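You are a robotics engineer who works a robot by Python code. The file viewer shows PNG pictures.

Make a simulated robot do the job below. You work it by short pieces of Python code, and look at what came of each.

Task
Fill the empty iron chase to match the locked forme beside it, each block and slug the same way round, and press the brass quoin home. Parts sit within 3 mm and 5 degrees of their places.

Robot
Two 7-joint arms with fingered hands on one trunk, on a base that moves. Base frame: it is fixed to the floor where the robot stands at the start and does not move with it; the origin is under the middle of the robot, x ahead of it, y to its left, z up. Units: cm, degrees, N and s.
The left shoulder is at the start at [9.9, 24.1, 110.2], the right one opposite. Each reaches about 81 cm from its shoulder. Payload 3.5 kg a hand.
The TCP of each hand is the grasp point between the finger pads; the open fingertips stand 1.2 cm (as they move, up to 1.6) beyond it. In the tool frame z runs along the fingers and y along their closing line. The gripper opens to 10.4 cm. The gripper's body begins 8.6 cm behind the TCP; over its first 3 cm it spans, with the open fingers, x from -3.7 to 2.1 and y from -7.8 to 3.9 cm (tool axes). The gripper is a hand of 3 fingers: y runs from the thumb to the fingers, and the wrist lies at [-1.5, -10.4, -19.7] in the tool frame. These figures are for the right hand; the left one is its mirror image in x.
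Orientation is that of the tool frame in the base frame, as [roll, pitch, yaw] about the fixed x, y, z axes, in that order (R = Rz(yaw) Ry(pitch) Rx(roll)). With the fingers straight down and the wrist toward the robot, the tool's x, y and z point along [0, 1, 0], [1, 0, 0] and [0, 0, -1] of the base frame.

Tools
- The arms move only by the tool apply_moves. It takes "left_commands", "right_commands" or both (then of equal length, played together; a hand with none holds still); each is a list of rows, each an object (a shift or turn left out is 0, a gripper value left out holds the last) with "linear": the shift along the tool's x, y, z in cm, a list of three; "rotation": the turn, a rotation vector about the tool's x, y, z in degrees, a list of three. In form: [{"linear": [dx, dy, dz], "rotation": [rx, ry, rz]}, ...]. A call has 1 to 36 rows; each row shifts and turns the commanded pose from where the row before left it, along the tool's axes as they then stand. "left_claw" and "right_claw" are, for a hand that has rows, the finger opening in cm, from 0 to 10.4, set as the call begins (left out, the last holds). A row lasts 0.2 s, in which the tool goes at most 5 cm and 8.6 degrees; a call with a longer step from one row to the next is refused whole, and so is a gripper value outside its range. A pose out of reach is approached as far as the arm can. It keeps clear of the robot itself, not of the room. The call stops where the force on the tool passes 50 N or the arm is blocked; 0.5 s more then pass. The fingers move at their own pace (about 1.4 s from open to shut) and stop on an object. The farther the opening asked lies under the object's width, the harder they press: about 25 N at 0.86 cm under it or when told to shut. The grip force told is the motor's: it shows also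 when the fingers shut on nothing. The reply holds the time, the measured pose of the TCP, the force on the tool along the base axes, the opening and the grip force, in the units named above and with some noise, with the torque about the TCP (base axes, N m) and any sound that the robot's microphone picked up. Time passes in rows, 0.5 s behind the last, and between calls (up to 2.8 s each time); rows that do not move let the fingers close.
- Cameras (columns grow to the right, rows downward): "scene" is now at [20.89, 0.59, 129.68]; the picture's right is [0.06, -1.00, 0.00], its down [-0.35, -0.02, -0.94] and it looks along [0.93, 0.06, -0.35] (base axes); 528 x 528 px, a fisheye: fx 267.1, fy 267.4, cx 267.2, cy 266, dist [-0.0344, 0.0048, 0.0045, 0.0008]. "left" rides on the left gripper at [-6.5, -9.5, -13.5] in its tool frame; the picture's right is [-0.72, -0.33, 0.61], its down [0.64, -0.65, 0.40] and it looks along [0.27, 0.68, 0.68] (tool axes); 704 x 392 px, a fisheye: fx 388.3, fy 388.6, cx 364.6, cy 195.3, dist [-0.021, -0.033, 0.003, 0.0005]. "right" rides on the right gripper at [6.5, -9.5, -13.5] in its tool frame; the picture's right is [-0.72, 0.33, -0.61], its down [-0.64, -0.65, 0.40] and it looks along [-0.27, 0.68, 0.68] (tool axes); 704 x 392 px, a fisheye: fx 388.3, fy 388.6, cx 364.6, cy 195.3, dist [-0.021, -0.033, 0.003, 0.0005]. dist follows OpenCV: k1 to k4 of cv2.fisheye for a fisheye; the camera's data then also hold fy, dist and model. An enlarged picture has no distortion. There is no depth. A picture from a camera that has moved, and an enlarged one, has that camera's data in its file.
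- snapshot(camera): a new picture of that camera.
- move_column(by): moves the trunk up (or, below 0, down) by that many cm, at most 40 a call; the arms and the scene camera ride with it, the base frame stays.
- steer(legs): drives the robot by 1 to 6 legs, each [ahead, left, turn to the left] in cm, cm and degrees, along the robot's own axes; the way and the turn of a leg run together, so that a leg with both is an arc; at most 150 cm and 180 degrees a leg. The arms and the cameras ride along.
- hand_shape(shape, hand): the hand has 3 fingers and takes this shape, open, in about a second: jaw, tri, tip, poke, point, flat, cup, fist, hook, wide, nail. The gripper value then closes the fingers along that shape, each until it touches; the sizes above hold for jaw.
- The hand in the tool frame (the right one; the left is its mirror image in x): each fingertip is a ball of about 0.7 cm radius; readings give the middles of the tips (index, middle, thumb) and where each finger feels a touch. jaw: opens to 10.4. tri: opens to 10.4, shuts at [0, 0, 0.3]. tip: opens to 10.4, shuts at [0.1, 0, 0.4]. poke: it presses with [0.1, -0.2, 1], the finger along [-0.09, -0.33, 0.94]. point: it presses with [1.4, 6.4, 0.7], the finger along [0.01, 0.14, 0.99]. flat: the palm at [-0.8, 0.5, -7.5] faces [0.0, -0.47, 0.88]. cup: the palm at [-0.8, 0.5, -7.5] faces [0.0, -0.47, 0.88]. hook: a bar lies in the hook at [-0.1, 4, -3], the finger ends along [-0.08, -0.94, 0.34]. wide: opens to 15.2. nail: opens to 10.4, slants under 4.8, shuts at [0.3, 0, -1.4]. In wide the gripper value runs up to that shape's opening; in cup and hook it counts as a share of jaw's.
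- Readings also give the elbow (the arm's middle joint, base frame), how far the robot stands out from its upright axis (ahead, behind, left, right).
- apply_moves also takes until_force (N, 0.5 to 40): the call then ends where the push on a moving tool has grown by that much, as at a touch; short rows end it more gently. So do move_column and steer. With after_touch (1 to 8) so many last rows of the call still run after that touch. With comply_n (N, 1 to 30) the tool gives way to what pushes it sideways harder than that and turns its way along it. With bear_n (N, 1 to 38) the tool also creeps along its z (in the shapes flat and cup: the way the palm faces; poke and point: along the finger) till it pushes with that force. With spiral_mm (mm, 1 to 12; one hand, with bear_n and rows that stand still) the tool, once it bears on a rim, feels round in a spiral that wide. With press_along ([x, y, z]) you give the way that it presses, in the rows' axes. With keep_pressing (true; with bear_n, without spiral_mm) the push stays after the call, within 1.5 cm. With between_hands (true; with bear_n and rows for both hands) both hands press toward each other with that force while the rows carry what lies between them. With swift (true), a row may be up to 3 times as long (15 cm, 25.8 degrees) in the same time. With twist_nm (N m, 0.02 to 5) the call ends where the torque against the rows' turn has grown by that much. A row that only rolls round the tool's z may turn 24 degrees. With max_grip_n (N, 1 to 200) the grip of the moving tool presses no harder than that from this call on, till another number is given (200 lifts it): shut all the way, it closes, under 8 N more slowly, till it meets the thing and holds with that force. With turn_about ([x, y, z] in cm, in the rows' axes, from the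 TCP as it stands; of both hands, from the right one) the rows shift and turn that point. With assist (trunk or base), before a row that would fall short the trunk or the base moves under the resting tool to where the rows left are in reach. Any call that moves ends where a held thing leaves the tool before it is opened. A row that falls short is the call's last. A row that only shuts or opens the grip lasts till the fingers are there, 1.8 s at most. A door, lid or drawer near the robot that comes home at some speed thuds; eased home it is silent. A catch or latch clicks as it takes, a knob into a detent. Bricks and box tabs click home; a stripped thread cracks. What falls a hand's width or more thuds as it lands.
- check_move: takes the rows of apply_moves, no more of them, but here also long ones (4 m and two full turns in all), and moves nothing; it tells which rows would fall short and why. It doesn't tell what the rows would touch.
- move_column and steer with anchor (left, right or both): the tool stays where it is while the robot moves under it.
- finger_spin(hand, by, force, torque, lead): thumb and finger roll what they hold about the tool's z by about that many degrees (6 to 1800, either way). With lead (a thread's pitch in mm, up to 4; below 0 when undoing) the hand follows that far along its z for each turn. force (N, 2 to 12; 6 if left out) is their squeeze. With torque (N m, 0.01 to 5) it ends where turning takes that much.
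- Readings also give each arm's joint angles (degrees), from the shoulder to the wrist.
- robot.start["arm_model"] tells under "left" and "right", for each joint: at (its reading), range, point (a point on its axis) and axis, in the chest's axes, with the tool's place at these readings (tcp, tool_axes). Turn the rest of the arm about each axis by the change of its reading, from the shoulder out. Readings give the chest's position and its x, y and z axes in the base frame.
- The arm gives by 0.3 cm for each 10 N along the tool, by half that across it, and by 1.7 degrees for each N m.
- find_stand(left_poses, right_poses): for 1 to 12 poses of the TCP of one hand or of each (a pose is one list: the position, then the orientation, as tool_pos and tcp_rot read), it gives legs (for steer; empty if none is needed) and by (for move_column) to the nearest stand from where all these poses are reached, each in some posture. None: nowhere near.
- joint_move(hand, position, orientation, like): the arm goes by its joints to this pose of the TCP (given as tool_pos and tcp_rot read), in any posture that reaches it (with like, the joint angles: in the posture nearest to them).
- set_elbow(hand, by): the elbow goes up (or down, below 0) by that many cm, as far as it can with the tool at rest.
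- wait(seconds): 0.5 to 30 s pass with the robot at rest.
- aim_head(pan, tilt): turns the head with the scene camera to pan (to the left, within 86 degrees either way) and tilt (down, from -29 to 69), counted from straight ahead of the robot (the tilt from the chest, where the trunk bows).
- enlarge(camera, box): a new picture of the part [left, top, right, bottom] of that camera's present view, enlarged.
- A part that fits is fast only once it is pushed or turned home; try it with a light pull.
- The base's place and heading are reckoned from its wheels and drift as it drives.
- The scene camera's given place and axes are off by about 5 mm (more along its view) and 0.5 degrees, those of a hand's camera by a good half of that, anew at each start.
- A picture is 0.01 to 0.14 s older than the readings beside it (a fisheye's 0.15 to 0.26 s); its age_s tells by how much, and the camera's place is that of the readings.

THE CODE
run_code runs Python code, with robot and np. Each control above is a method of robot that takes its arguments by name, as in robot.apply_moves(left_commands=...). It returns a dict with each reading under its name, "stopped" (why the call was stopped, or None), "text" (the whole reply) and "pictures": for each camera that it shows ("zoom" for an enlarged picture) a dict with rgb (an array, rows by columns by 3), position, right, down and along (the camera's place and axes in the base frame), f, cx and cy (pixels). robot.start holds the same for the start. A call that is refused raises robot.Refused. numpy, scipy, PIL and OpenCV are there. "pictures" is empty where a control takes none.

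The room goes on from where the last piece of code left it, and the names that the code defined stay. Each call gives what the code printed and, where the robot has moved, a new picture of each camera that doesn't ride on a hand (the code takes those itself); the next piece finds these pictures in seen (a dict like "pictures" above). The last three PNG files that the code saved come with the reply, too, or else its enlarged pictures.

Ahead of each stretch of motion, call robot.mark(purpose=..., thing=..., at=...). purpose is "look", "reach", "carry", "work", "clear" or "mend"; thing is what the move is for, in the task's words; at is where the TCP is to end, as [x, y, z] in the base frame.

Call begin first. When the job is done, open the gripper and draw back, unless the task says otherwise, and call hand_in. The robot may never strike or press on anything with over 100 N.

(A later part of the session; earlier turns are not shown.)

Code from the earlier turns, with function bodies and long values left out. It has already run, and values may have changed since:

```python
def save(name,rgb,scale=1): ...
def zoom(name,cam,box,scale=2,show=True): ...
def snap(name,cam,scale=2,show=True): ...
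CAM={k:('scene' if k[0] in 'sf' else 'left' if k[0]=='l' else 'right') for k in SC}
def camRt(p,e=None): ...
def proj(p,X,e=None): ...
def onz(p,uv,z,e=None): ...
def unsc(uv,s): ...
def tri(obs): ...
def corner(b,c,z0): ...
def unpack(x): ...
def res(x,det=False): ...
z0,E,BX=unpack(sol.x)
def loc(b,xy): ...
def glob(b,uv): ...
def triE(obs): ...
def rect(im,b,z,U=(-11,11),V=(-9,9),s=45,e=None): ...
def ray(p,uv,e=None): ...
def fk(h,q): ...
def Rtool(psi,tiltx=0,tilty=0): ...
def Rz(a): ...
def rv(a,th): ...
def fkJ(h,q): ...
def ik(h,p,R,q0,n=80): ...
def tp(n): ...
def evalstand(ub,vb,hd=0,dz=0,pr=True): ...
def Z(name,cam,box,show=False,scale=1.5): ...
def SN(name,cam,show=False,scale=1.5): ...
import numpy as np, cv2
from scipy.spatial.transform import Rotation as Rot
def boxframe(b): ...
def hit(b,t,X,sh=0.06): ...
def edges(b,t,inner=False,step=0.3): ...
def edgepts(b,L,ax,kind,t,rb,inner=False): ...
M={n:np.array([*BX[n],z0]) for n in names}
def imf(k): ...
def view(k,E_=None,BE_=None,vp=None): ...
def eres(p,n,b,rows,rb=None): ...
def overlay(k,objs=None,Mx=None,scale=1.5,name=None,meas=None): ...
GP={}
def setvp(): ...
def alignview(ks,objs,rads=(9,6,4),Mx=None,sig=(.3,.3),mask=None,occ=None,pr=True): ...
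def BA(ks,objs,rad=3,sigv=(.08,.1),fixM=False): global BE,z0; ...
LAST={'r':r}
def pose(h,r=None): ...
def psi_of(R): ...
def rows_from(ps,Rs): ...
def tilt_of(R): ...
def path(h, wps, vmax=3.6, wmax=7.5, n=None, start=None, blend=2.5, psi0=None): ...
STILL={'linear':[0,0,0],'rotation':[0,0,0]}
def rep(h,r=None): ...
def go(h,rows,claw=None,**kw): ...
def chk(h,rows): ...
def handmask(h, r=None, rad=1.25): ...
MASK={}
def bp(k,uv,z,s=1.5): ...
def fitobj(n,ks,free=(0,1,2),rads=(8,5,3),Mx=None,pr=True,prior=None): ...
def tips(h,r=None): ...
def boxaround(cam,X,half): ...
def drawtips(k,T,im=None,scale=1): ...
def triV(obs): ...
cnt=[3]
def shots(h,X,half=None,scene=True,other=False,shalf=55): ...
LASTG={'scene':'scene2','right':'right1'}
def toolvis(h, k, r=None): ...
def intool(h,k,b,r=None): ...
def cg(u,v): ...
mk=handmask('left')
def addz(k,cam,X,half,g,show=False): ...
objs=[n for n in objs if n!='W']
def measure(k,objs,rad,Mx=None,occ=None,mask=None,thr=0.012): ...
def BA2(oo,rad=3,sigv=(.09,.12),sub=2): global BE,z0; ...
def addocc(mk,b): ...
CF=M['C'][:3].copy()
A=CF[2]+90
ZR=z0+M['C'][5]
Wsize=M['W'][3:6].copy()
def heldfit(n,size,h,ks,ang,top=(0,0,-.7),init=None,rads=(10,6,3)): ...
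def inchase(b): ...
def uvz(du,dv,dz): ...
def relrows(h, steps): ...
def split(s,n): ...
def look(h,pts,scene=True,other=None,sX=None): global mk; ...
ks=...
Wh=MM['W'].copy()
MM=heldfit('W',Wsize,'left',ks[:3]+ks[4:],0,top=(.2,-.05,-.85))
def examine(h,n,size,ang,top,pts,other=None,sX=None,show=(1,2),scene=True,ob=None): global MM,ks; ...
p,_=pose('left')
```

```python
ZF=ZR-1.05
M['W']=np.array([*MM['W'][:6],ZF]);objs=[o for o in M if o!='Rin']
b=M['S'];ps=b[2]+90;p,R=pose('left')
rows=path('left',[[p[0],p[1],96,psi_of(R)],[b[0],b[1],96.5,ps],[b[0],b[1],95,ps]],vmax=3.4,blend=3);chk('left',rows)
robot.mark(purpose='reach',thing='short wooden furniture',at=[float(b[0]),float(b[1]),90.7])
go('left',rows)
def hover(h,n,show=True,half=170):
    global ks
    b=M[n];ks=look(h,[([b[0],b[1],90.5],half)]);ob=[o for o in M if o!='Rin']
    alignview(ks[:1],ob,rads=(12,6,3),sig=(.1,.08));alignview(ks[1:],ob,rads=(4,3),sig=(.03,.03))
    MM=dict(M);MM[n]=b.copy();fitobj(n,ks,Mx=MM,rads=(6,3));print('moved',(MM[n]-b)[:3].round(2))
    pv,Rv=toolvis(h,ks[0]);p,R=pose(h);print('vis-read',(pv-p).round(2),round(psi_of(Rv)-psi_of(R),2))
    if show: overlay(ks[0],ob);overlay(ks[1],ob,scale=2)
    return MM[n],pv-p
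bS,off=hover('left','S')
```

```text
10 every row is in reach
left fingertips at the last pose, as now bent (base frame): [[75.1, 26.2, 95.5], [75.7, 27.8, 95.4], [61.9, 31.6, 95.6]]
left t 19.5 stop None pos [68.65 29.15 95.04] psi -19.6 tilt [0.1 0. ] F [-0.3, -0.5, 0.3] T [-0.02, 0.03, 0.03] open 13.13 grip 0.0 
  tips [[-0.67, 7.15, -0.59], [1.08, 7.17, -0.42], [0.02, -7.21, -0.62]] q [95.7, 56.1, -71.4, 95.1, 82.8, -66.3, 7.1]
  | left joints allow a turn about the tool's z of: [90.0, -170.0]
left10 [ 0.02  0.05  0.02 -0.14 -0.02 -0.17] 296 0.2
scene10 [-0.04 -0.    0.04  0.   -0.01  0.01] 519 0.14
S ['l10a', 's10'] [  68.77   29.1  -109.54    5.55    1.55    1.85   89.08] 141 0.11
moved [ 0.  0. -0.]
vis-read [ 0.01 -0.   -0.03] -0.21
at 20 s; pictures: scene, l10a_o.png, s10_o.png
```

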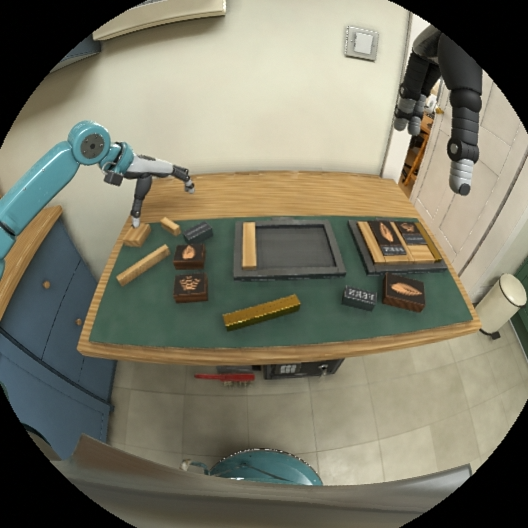

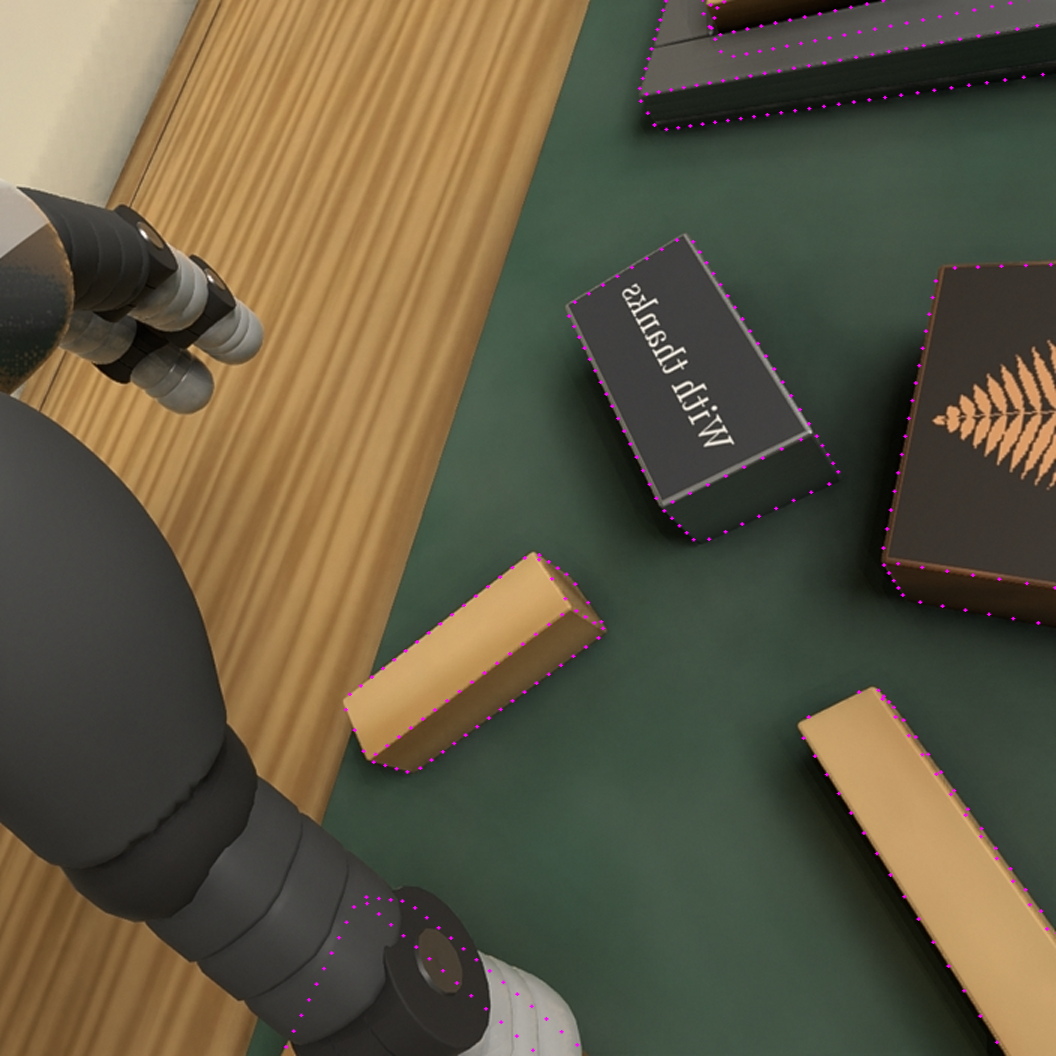

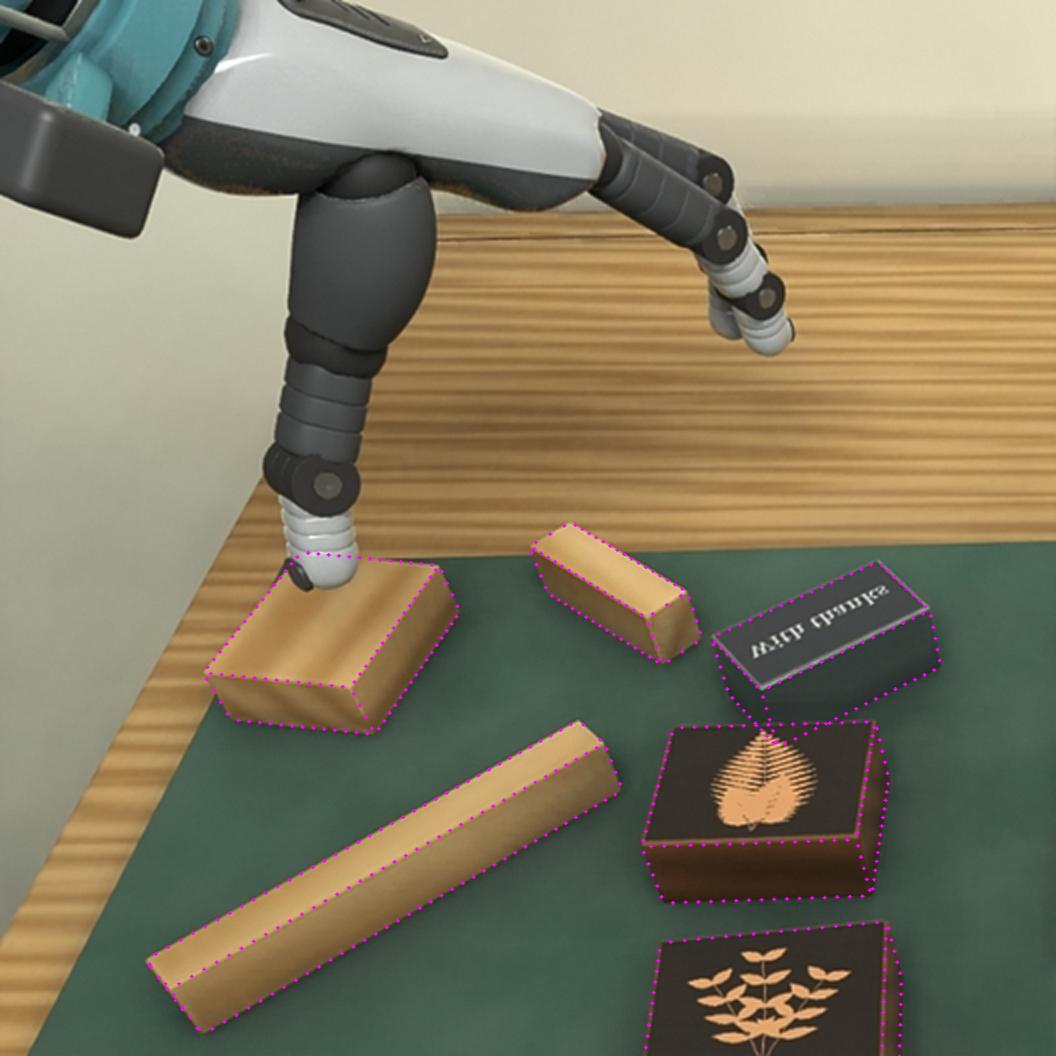

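```python
b=bS;R=Rtool(ps);t=np.array([b[0],b[1],91.0])-0.15*R[:,0]
rows=path('left',[[*t,ps+0.15]],n=8)
go('left',rows,claw=3.4)
SN('x','left',True,1.5)
print(tips('left')[:,2]-z0)
```

```text
left t 21.6 stop None pos [68.69 28.87 91.03] psi -19.5 tilt [0.2 0. ] F [0.7, 0.3, 0.3] T [-0.03, -0.02, 0.02] open 3.61 grip 0.1 
  tips [[-0.64, 2.41, 0.41], [1.15, 2.54, 0.41], [0.04, -2.59, 0.32]] q [92.1, 56.6, -74.2, 96.1, 80.1, -60.9, 8.0]
  | left joints allow a turn about the tool's z of: [90.0, -170.0]
[1.53290575 1.53245196 1.64035845]
at 22 s; pictures: scene, x.png
```

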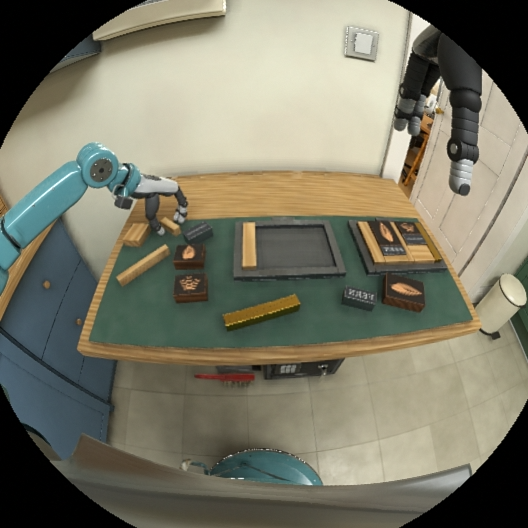

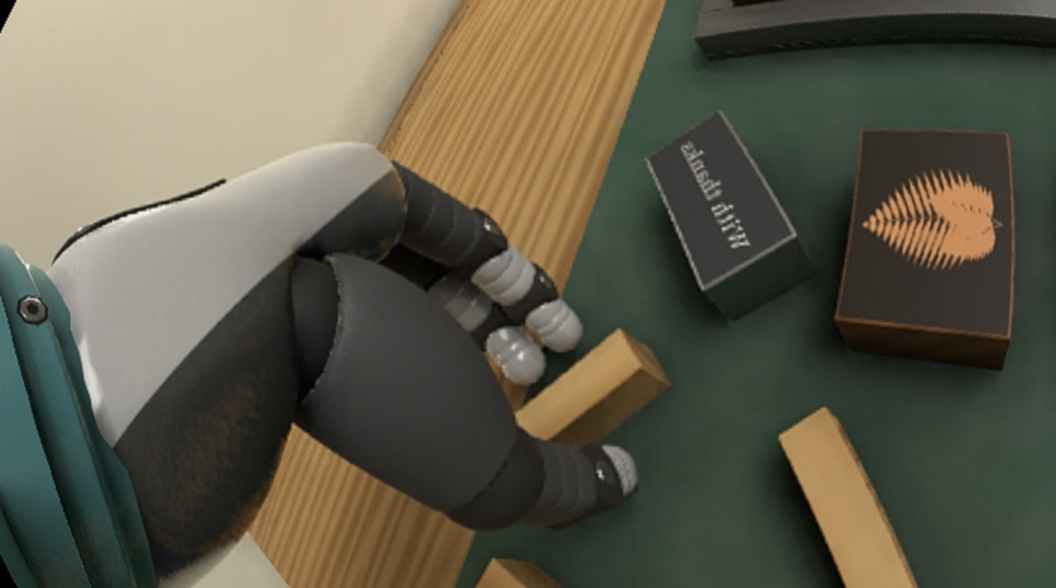

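```python
r=go('left',relrows('left',split([0,0,-0.45],2)),claw=0.5,max_grip_n=10)
if r['left_grasp_force']<6: r=go('left',[STILL],claw=0.5)
assert 1.1<r['left_opening']<2.0 and r['left_grasp_force']>6
Ssize=M['S'][3:6].copy();pg,Rg=pose('left');topS=(np.array([*bS[:2],z0+Ssize[2]])-pg)@Rg;print(topS)
del M['S']
R=Rtool(A);xy=cg(-2.5,-3.05)-(R@np.array([topS[0],0,0]))[:2]
zS=pg[2]+(ZF-z0)
rows=path('left',[[pg[0],pg[1],96,ps],[*xy,96,A],[*xy,zS+1.3,A]],vmax=3.4,blend=3);chk('left',rows)
robot.mark(purpose='carry',thing='short wooden furniture',at=[*map(float,xy),float(zS)])
go('left',rows)
examine('left','S',Ssize,-90,(topS[0],0,topS[2]),[([*cg(-2,-1),90.8],195),([*cg(6,2),90.5],150)],other='right',sX=[*cg(-3,-2),90.8],show=(0,2))
```

```text
left t 22.5 stop None pos [68.65 28.9  90.53] psi -19.6 tilt [ 0.2 -0.1] F [0.4, 0.6, 0.1] T [-0.01, 0.0, 0.01] open 1.5 grip 9.7 
  tips [[-0.58, 1.32, 0.4], [1.12, 1.29, 0.27], [0.02, -1.41, 0.2]] q [91.6, 56.6, -74.3, 96.2, 79.7, -60.3, 8.1]
  | left_touch: [[-0.62, 0.84, 0.31], [1.11, 0.71, 0.29], [-0.07, -0.75, 0.3]]
  | left joints allow a turn about the tool's z of: [90.0, -170.0]
[ 0.23178267  0.0425103  -0.40365212]
12 every row is in reach
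left fingertips at the last pose, as now bent (base frame): [[68.1, 4.2, 91.9], [67.6, 5.8, 92.0], [65.5, 3.8, 92.1]]
left t 25.3 stop None pos [66.78  4.3  92.3 ] psi 21.1 tilt [-0.  0.] F [0.2, 0.0, 0.4] T [-0.02, 0.0, -0.04] open 1.16 grip 9.9 
  tips [[-0.56, 1.23, 0.45], [1.23, 1.19, 0.39], [0.04, -1.37, 0.35]] q [100.9, 16.5, -84.2, 106.1, 52.6, -99.8, 93.7]
  | left_touch: [[-0.55, 0.6, 0.43], [1.09, 0.69, 0.32], [-0.01, -0.83, 0.28]]
  | left joints allow a turn about the tool's z of: [170.0, -120.0]
left11 [ 0.16  0.11  0.15 -0.02  0.   -0.02] 677 0.15
scene11 [-0.01 -0.01  0.01 -0.    0.02  0.  ] 467 0.23
right11 [ 0.    0.05 -0.    0.   -0.    0.  ] 100 0.09
S ['l11a', 'l11b', 's11', 'r11'] [ 66.6    4.52 -68.32   5.55   1.55   1.85  90.83  -1.17   1.66] 101 0.28
  corner u,v [-5.27 -3.86] above rim 0.39
  corner u,v [-5.29 -2.31] above rim 0.35
  corner u,v [ 0.27 -3.77] above rim 0.22
  corner u,v [ 0.25 -2.22] above rim 0.19
  centre [-2.48 -3.02] angle 0.9
(array([ 0.25, -0.05, -0.62]), array([-1.   ,  0.01 ,  0.029]), array([-0.029,  0.021, -0.999]))
['l11a', 'l11b', 's11', 'r11']
at 25 s; pictures: scene, l11a_o.png, s11_o.png
```

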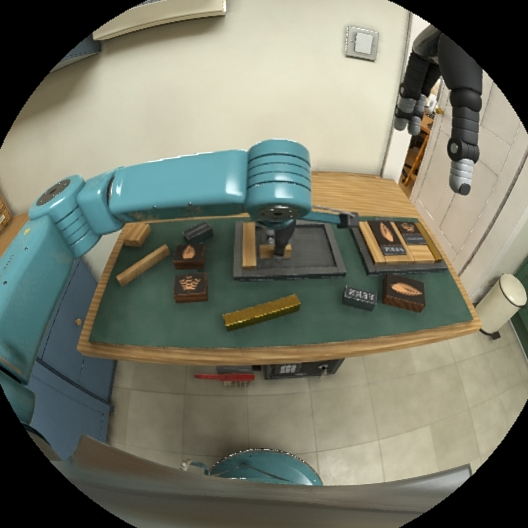

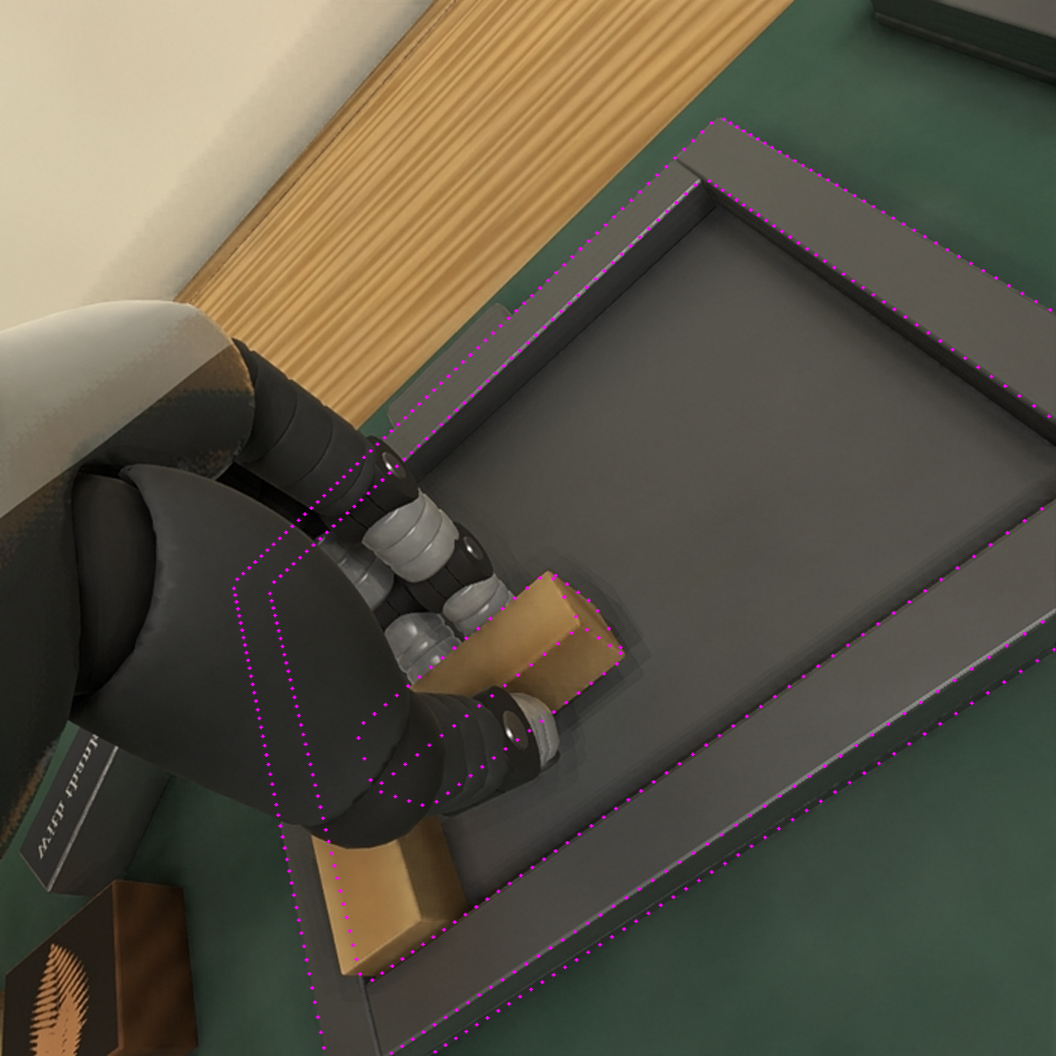

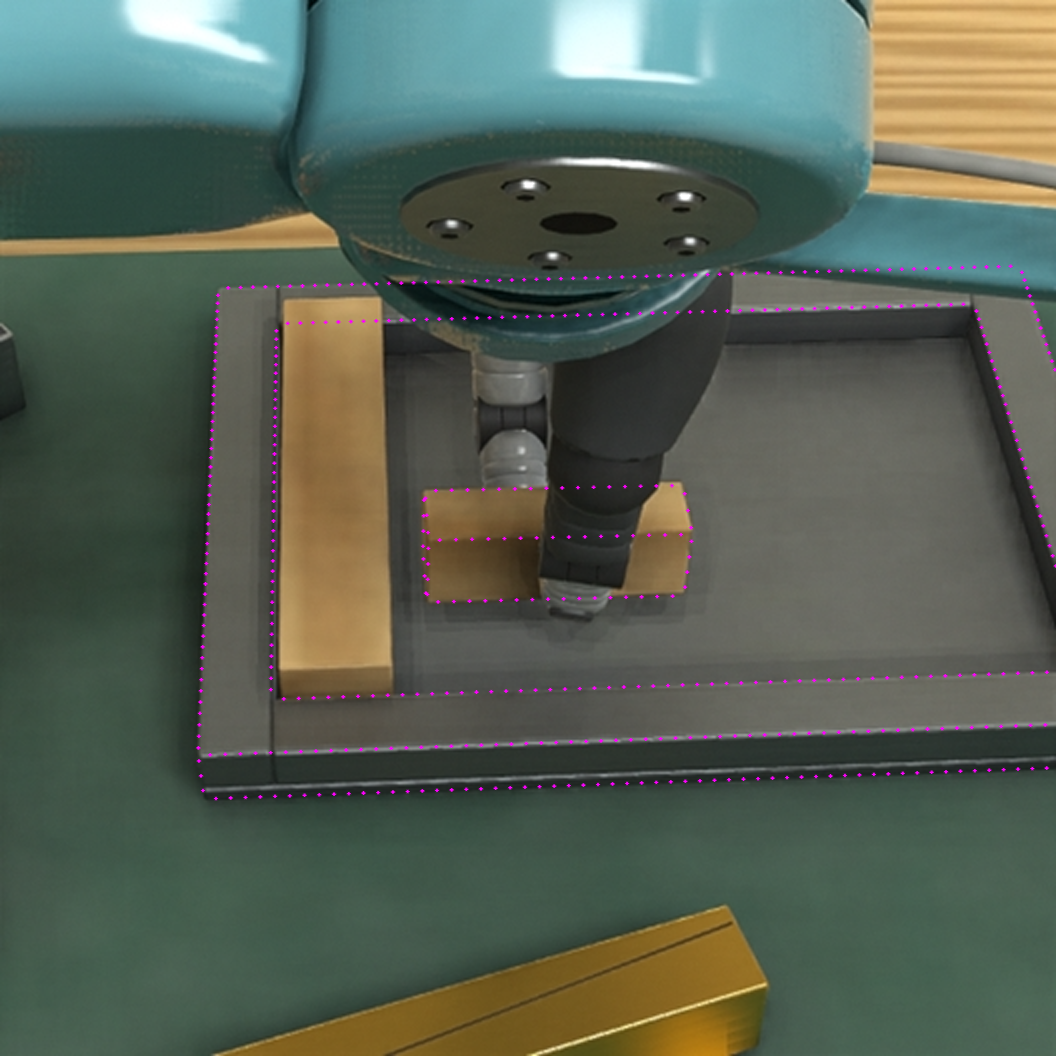

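```python
go('left',relrows('left',[[0,0,-0.45,0,0,0.4],[0,0,-0.4,0,0,0.4]]+split([0,0,-0.9],6)),until_force=2.0)
p,R=pose('left')
robot.mark(purpose='clear',thing='short wooden furniture',at=[float(p[0]),float(p[1]),96.0])
go('left',[STILL],claw=2.4)
examine('left','S',Ssize,-90,(0.25,0,-0.45),[([*cg(-2,-1),90.8],195),([*cg(6,2),90.5],150)],sX=[*cg(-3,-2),90.8],show=(0,2))
```

```text
left t 27.3 stop stopped in row 7 (left hand): the force on the tool changed by as much as was asked; the commanded pose now lies on the row's line, as far along as the tool got pos [66.84  4.33 91.06] psi 20.6 tilt [-0.   0.1] F [0.6, -0.4, 1.4] T [0.01, -0.03, 0.0] open 1.16 grip 10.0 
  tips [[-0.56, 1.23, 0.45], [1.23, 1.19, 0.39], [0.04, -1.37, 0.35]] q [99.5, 16.8, -85.1, 106.4, 51.0, -98.7, 93.7]
  | left_touch: [[-0.63, 0.71, 0.41], [1.11, 0.67, 0.24], [0.09, -0.81, 0.24]]
  | left joints allow a turn about the tool's z of: [180.0, -120.0]
  | stopped in row 7 (left hand): the force on the tool changed by as much as was asked; the commanded pose now lies on the row's line, as far along as the tool got
left t 28.4 stop None pos [66.84  4.32 91.03] psi 20.5 tilt [0.1 0. ] F [0.9, 0.7, 0.3] T [0.03, 0.0, 0.01] open 2.27 grip 0.0 
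  tips [[-0.67, 1.91, 0.34], [1.05, 1.92, 0.42], [0.02, -2.0, 0.28]] q [99.5, 16.8, -85.1, 106.4, 51.0, -98.7, 93.7]
  | left_mean force: [-0.14, 0.08, 0.14]
  | right_mean force: [0.25, 0.43, 0.01]
  | left joints allow a turn about the tool's z of: [180.0, -120.0]
left12 [ 0.2   0.07  0.21 -0.01  0.   -0.  ] 592 0.16
scene12 [ 0.   -0.    0.01  0.01 -0.   -0.01] 425 0.23
S ['l12a', 'l12b', 's12'] [ 66.6    4.5  -68.54   5.55   1.55   1.85  89.52   0.8   -0.21] 112 0.14
  corner u,v [-5.22 -3.83] above rim -1.04
  corner u,v [-5.24 -2.28] above rim -1.02
  corner u,v [ 0.32 -3.76] above rim -1.02
  corner u,v [ 0.3  -2.21] above rim -1.0
  centre [-2.46 -3.03] angle 0.69
(array([ 0.3 , -0.21, -0.64]), array([-1.   ,  0.017, -0.004]), array([ 0.003, -0.016, -1.   ]))
['l12a', 'l12b', 's12']
at 28 s; pictures: scene, l12a_o.png, s12_o.png
```

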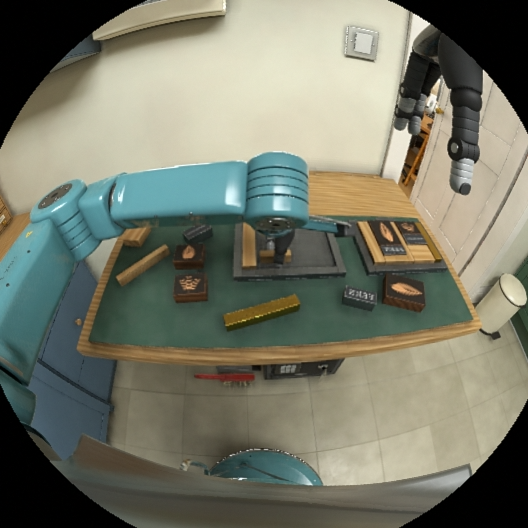

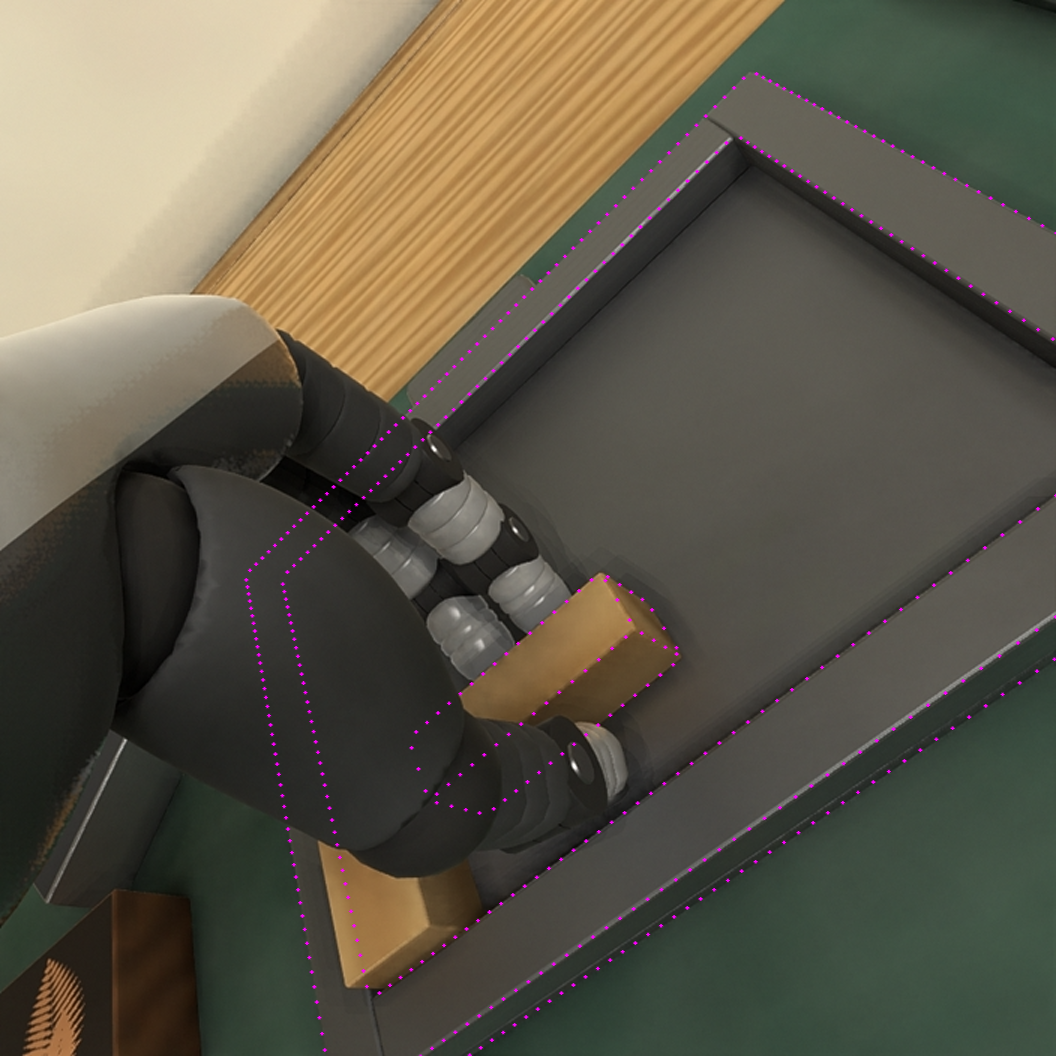

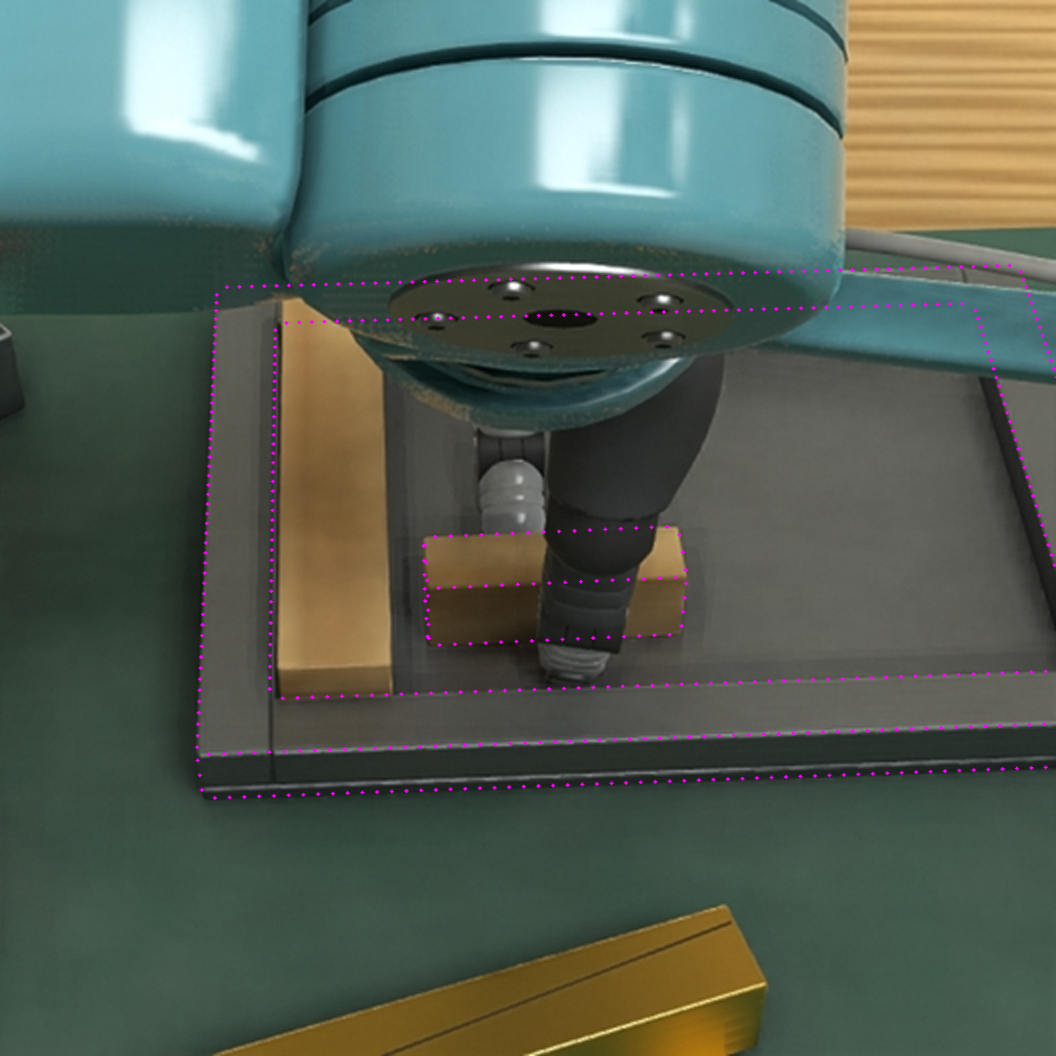

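```python
ZF=ZR-1.03
M['S']=np.array([*MM['S'][:6],ZF])
p,R=pose('left');bN=M['N'];bF=M['F']
wl=[[p[0],p[1],96.5,psi_of(R)],[bN[0],bN[1],96.5,bN[2]],[bN[0],bN[1],95.5,bN[2]]]
wr=[[bF[0],bF[1],95,bF[2]+90]]
n=max(len(path('left',wl,vmax=3.4)),len(path('right',wr,vmax=3.4)))
rl=path('left',wl,n=n,blend=3);rr=path('right',wr,n=n)
print(robot.check_move(left_commands=rl,right_commands=rr)['text'])
pr,_=pose('right');print(robot.check_move(right_commands=path('right',[[bF[0],bF[1],90.7,bF[2]+90]]))['text'])
robot.mark(purpose='reach',thing='FERN slug',at=[float(bF[0]),float(bF[1]),90.8])
LAST['r']=robot.apply_moves(left_commands=rl,right_commands=rr,right_claw=3.9);rep('left');rep('right')
bF,off=hover('right','F')
```

```text
every row is in reach
left fingertips at the last pose, as now bent (base frame): [[58.5, 26.9, 95.1], [59.3, 28.4, 95.1], [55.3, 29.1, 95.2]]
right fingertips at the last pose, as now bent (base frame): [[67.7, -11.2, 94.6], [67.8, -12.9, 94.5], [56.0, -11.7, 94.7]]
every row is in reach
right fingertips at the last pose, as now bent (base frame): [[67.7, -11.2, 90.3], [67.8, -12.9, 90.2], [56.0, -11.7, 90.4]]
left t 31.3 stop None pos [57.08 28.22 95.57] psi -26.1 tilt [-0.4  0.1] F [-0.5, -0.4, -0.3] T [-0.04, 0.02, 0.02] open 2.27 grip 0.0 
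  tips [[-0.67, 1.91, 0.34], [1.05, 1.92, 0.42], [0.02, -2.0, 0.28]] q [92.1, 75.9, -68.4, 120.7, 88.9, -64.0, 7.6]
  | left joints allow a turn about the tool's z of: [180.0, -170.0]
  | right joints allow a turn about the tool's z of: [110.0, -260.0]
right t 31.3 stop None pos [ 61.98 -11.72  94.91] psi -0.4 tilt [0.  0.1] F [0.5, -0.4, -0.5] T [0.0, -0.02, 0.02] open 4.0 grip 0.0 
  tips [[0.59, 2.73, 0.38], [-1.08, 2.64, 0.4], [-0.03, -2.72, 0.2]] q [122.5, 35.5, -100.2, 133.8, 67.8, -92.6, 110.2]
  | left joints allow a turn about the tool's z of: [180.0, -170.0]
  | right joints allow a turn about the tool's z of: [110.0, -260.0]
right13 [-0.14 -0.02  0.1   0.06 -0.01 -0.09] 437 0.09
scene13 [-0.01 -0.01  0.03 -0.    0.02  0.01] 322 0.12
F ['r13a', 's13'] [ 61.89 -11.67 -90.6    5.54   2.33   2.26  89.08] 126 0.17
moved [-0.02  0.01 -0.04]
vis-read [ 0.02  0.08 -0.16] -0.1
at 31 s; pictures: scene, r13a_o.png, s13_o.png
```

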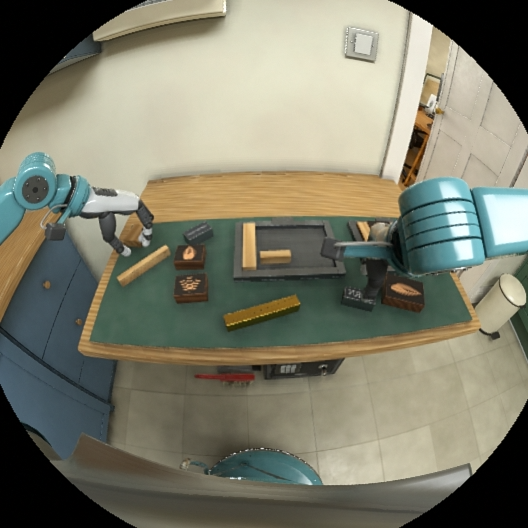

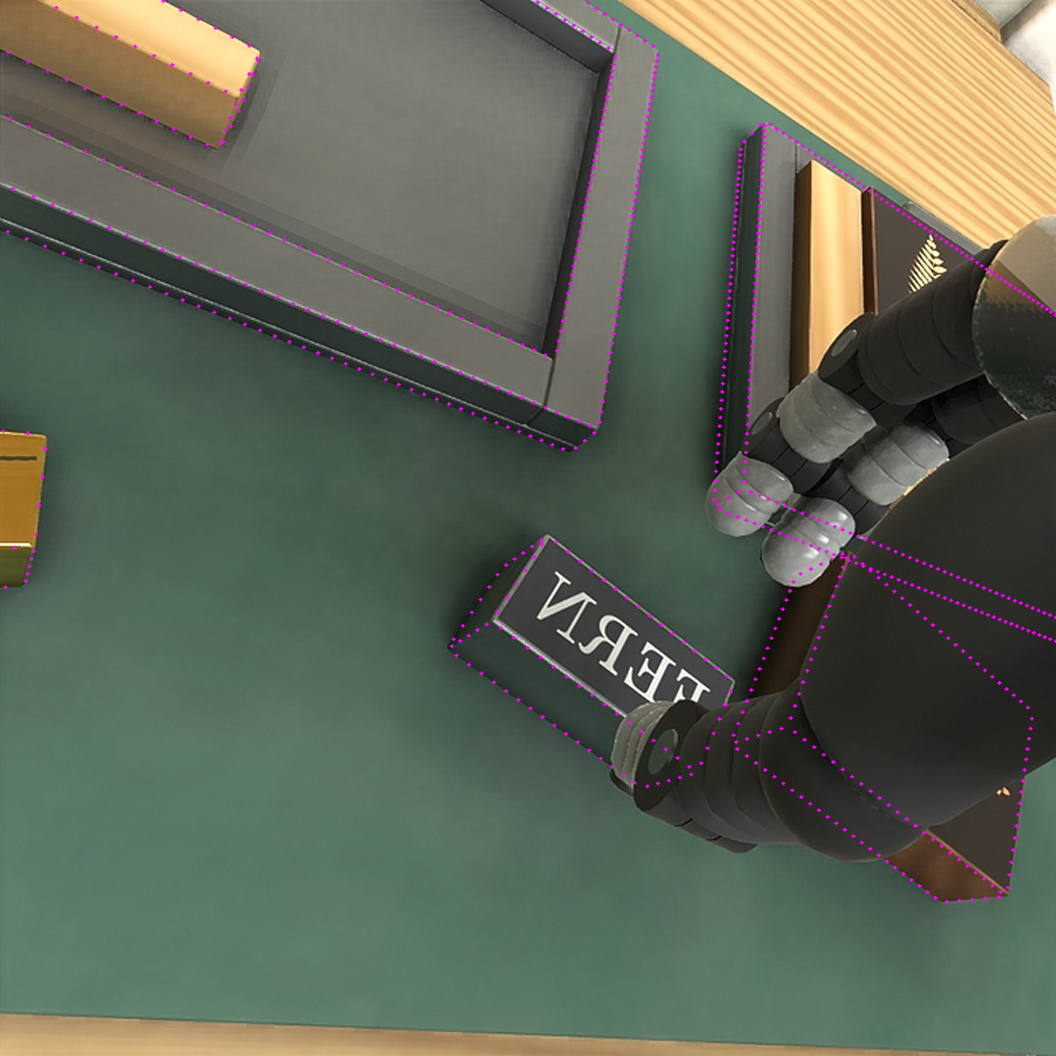

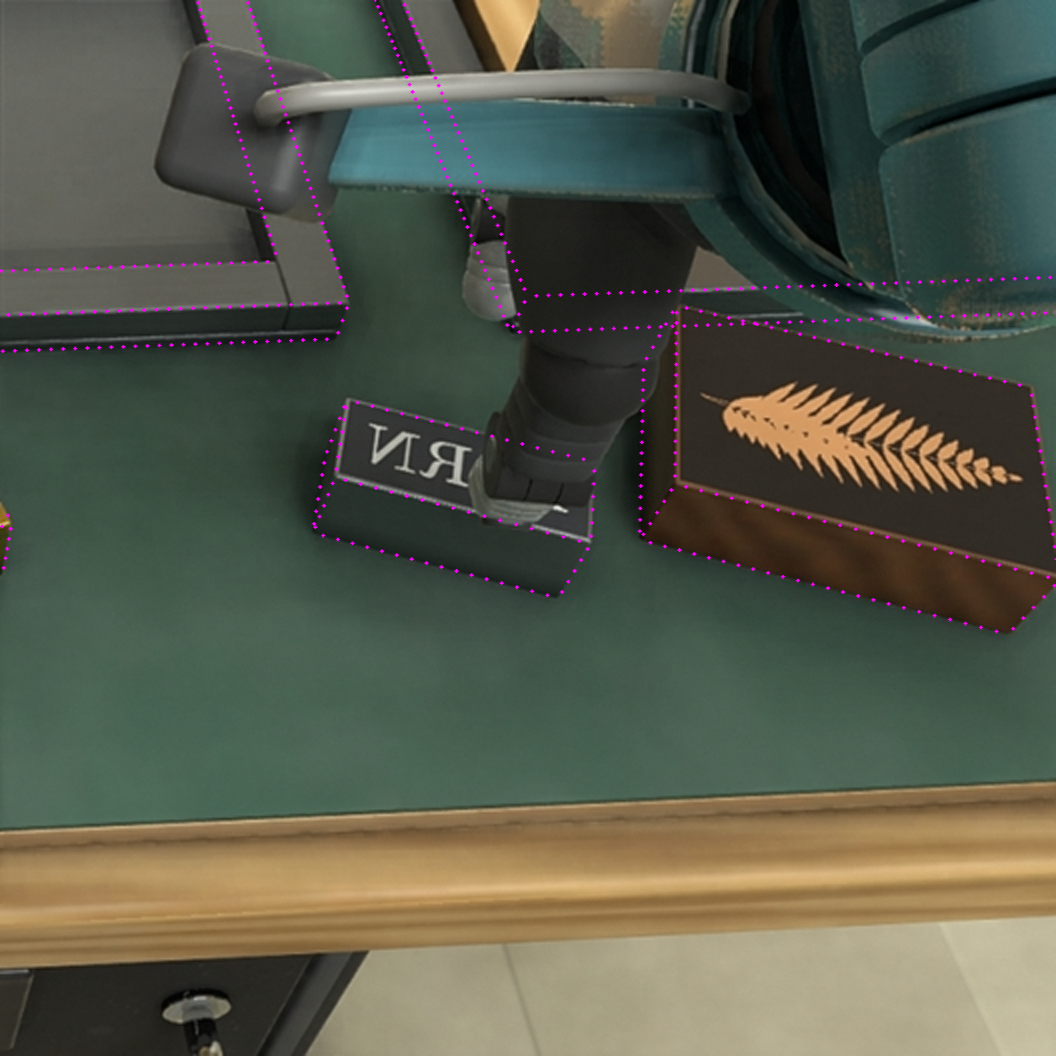

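```python
def pick(h,n,b,ps,zt,claw,grip,off=np.zeros(3),xoff=None,width=None,nrows=None,openclaw=None):
    R=Rtool(ps);sx=1 if h=='left' else -1
    t=np.array([b[0],b[1],zt])-(0.15*sx if xoff is None else xoff)*R[:,0]-off*[1,1,0]
    go(h,path(h,[[*t,ps]],vmax=1.6,n=nrows),claw=openclaw)
    r=go(h,[STILL],claw=claw,max_grip_n=grip)
    assert abs(r[h+'_opening']-width)<0.6 and r[h+'_grasp_force']>grip*0.6
    pg,Rg=pose(h);top=(np.array([*b[:2],z0+b[5]])-pg-off)@Rg;size=b[3:6].copy();del M[n]
    return pg,top,size
ps=bF[2]+90
pg,topF,Fsize=pick('right','F',bF,ps+0.1,91.05,1.2,16,off,width=2.33);print(topF)
R=Rtool(A);xy=cg(-2.46,1.35)-(R@np.array([topF[0],0,0]))[:2]
zF=pg[2]+(ZF-z0)
rows=path('right',[[pg[0],pg[1],96,ps],[*xy,96,A],[*xy,zF+2.1,A]],vmax=3.2,blend=3);chk('right',rows)
robot.mark(purpose='carry',thing='FERN slug',at=[*map(float,xy),float(zF)])
go('right',rows)
examine('right','F',Fsize,-90,(topF[0],0,topF[2]),[([*cg(-4,0),90.8],195)],other='left',sX=[*cg(-3,0),90.8],show=(0,1,2))
```

```text
right t 32.5 stop None pos [ 61.8  -11.56  91.05] psi -0.9 tilt [ 0.  -0.1] F [-0.1, -0.3, 1.3] T [-0.03, -0.02, -0.02] open 4.0 grip 0.1 
  tips [[0.59, 2.73, 0.38], [-1.08, 2.64, 0.4], [-0.03, -2.72, 0.2]] q [117.4, 34.1, -103.8, 134.4, 60.9, -92.3, 114.0]
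  | right joints allow a turn about the tool's z of: [70.0, -260.0]
right t 33.7 stop None pos [ 61.8  -11.55  91.04] psi -0.9 tilt [ 0.  -0.1] F [0.0, 0.2, 0.5] T [-0.02, -0.01, 0.0] open 2.22 grip 16.0 
  tips [[0.53, 1.72, 0.29], [-1.08, 1.67, 0.3], [0.01, -1.68, 0.19]] q [117.4, 34.1, -103.8, 134.4, 60.8, -92.3, 114.0]
  | left_mean force: [0.16, -0.07, -0.08]
  | right_mean force: [0.07, -0.06, 0.13]
  | right_touch: [[0.51, 1.16, 0.31], [-1.13, 1.21, 0.26], [0.07, -1.13, 0.24]]
  | right joints allow a turn about the tool's z of: [70.0, -260.0]
[-0.20316552  0.06896981 -0.45411336]
10 every row is in reach
right fingertips at the last pose, as now bent (base frame): [[72.0, 7.3, 93.3], [72.6, 5.8, 93.3], [69.0, 5.6, 93.4]]
right t 36.0 stop None pos [70.6   6.27 93.47] psi 21.0 tilt [-0.  0.] F [-0.3, -0.9, -2.2] T [0.04, -0.01, 0.0] open 2.14 grip 15.8 
  tips [[0.62, 1.73, 0.4], [-1.08, 1.67, 0.3], [0.01, -1.68, 0.19]] q [115.2, 9.7, -99.2, 91.0, 65.7, -72.6, 78.4]
  | right_touch: [[0.55, 1.24, 0.28], [-1.12, 1.25, 0.33], [0.03, -1.14, 0.13]]
  | right joints allow a turn about the tool's z of: [80.0, -110.0]
right14 [ 0.23 -0.04 -0.08  0.01  0.39 -0.01] 564 0.25
scene14 [ 0.01 -0.    0.03  0.01 -0.   -0.01] 554 0.19
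left14 [ 0.17  0.11  0.01  0.07  0.22 -0.  ] 254 0.18
F ['r14a', 's14', 'l14'] [ 70.61   6.18 -69.18   5.54   2.33   2.26  91.8   -0.8    0.49] 106 0.26
  corner u,v [-5.39  0.13] above rim 1.31
  corner u,v [-5.39  2.46] above rim 1.27
  corner u,v [0.14 0.14] above rim 1.26
  corner u,v [0.14 2.46] above rim 1.23
  centre [-2.62  1.31] angle 0.04
(array([-0.06, -0.01, -0.45]), array([-1.   , -0.006,  0.004]), array([-0.004,  0.009, -1.   ]))
['r14a', 's14', 'l14']
at 36 s; pictures: scene, r14a_o.png, s14_o.png, l14_o.png
```

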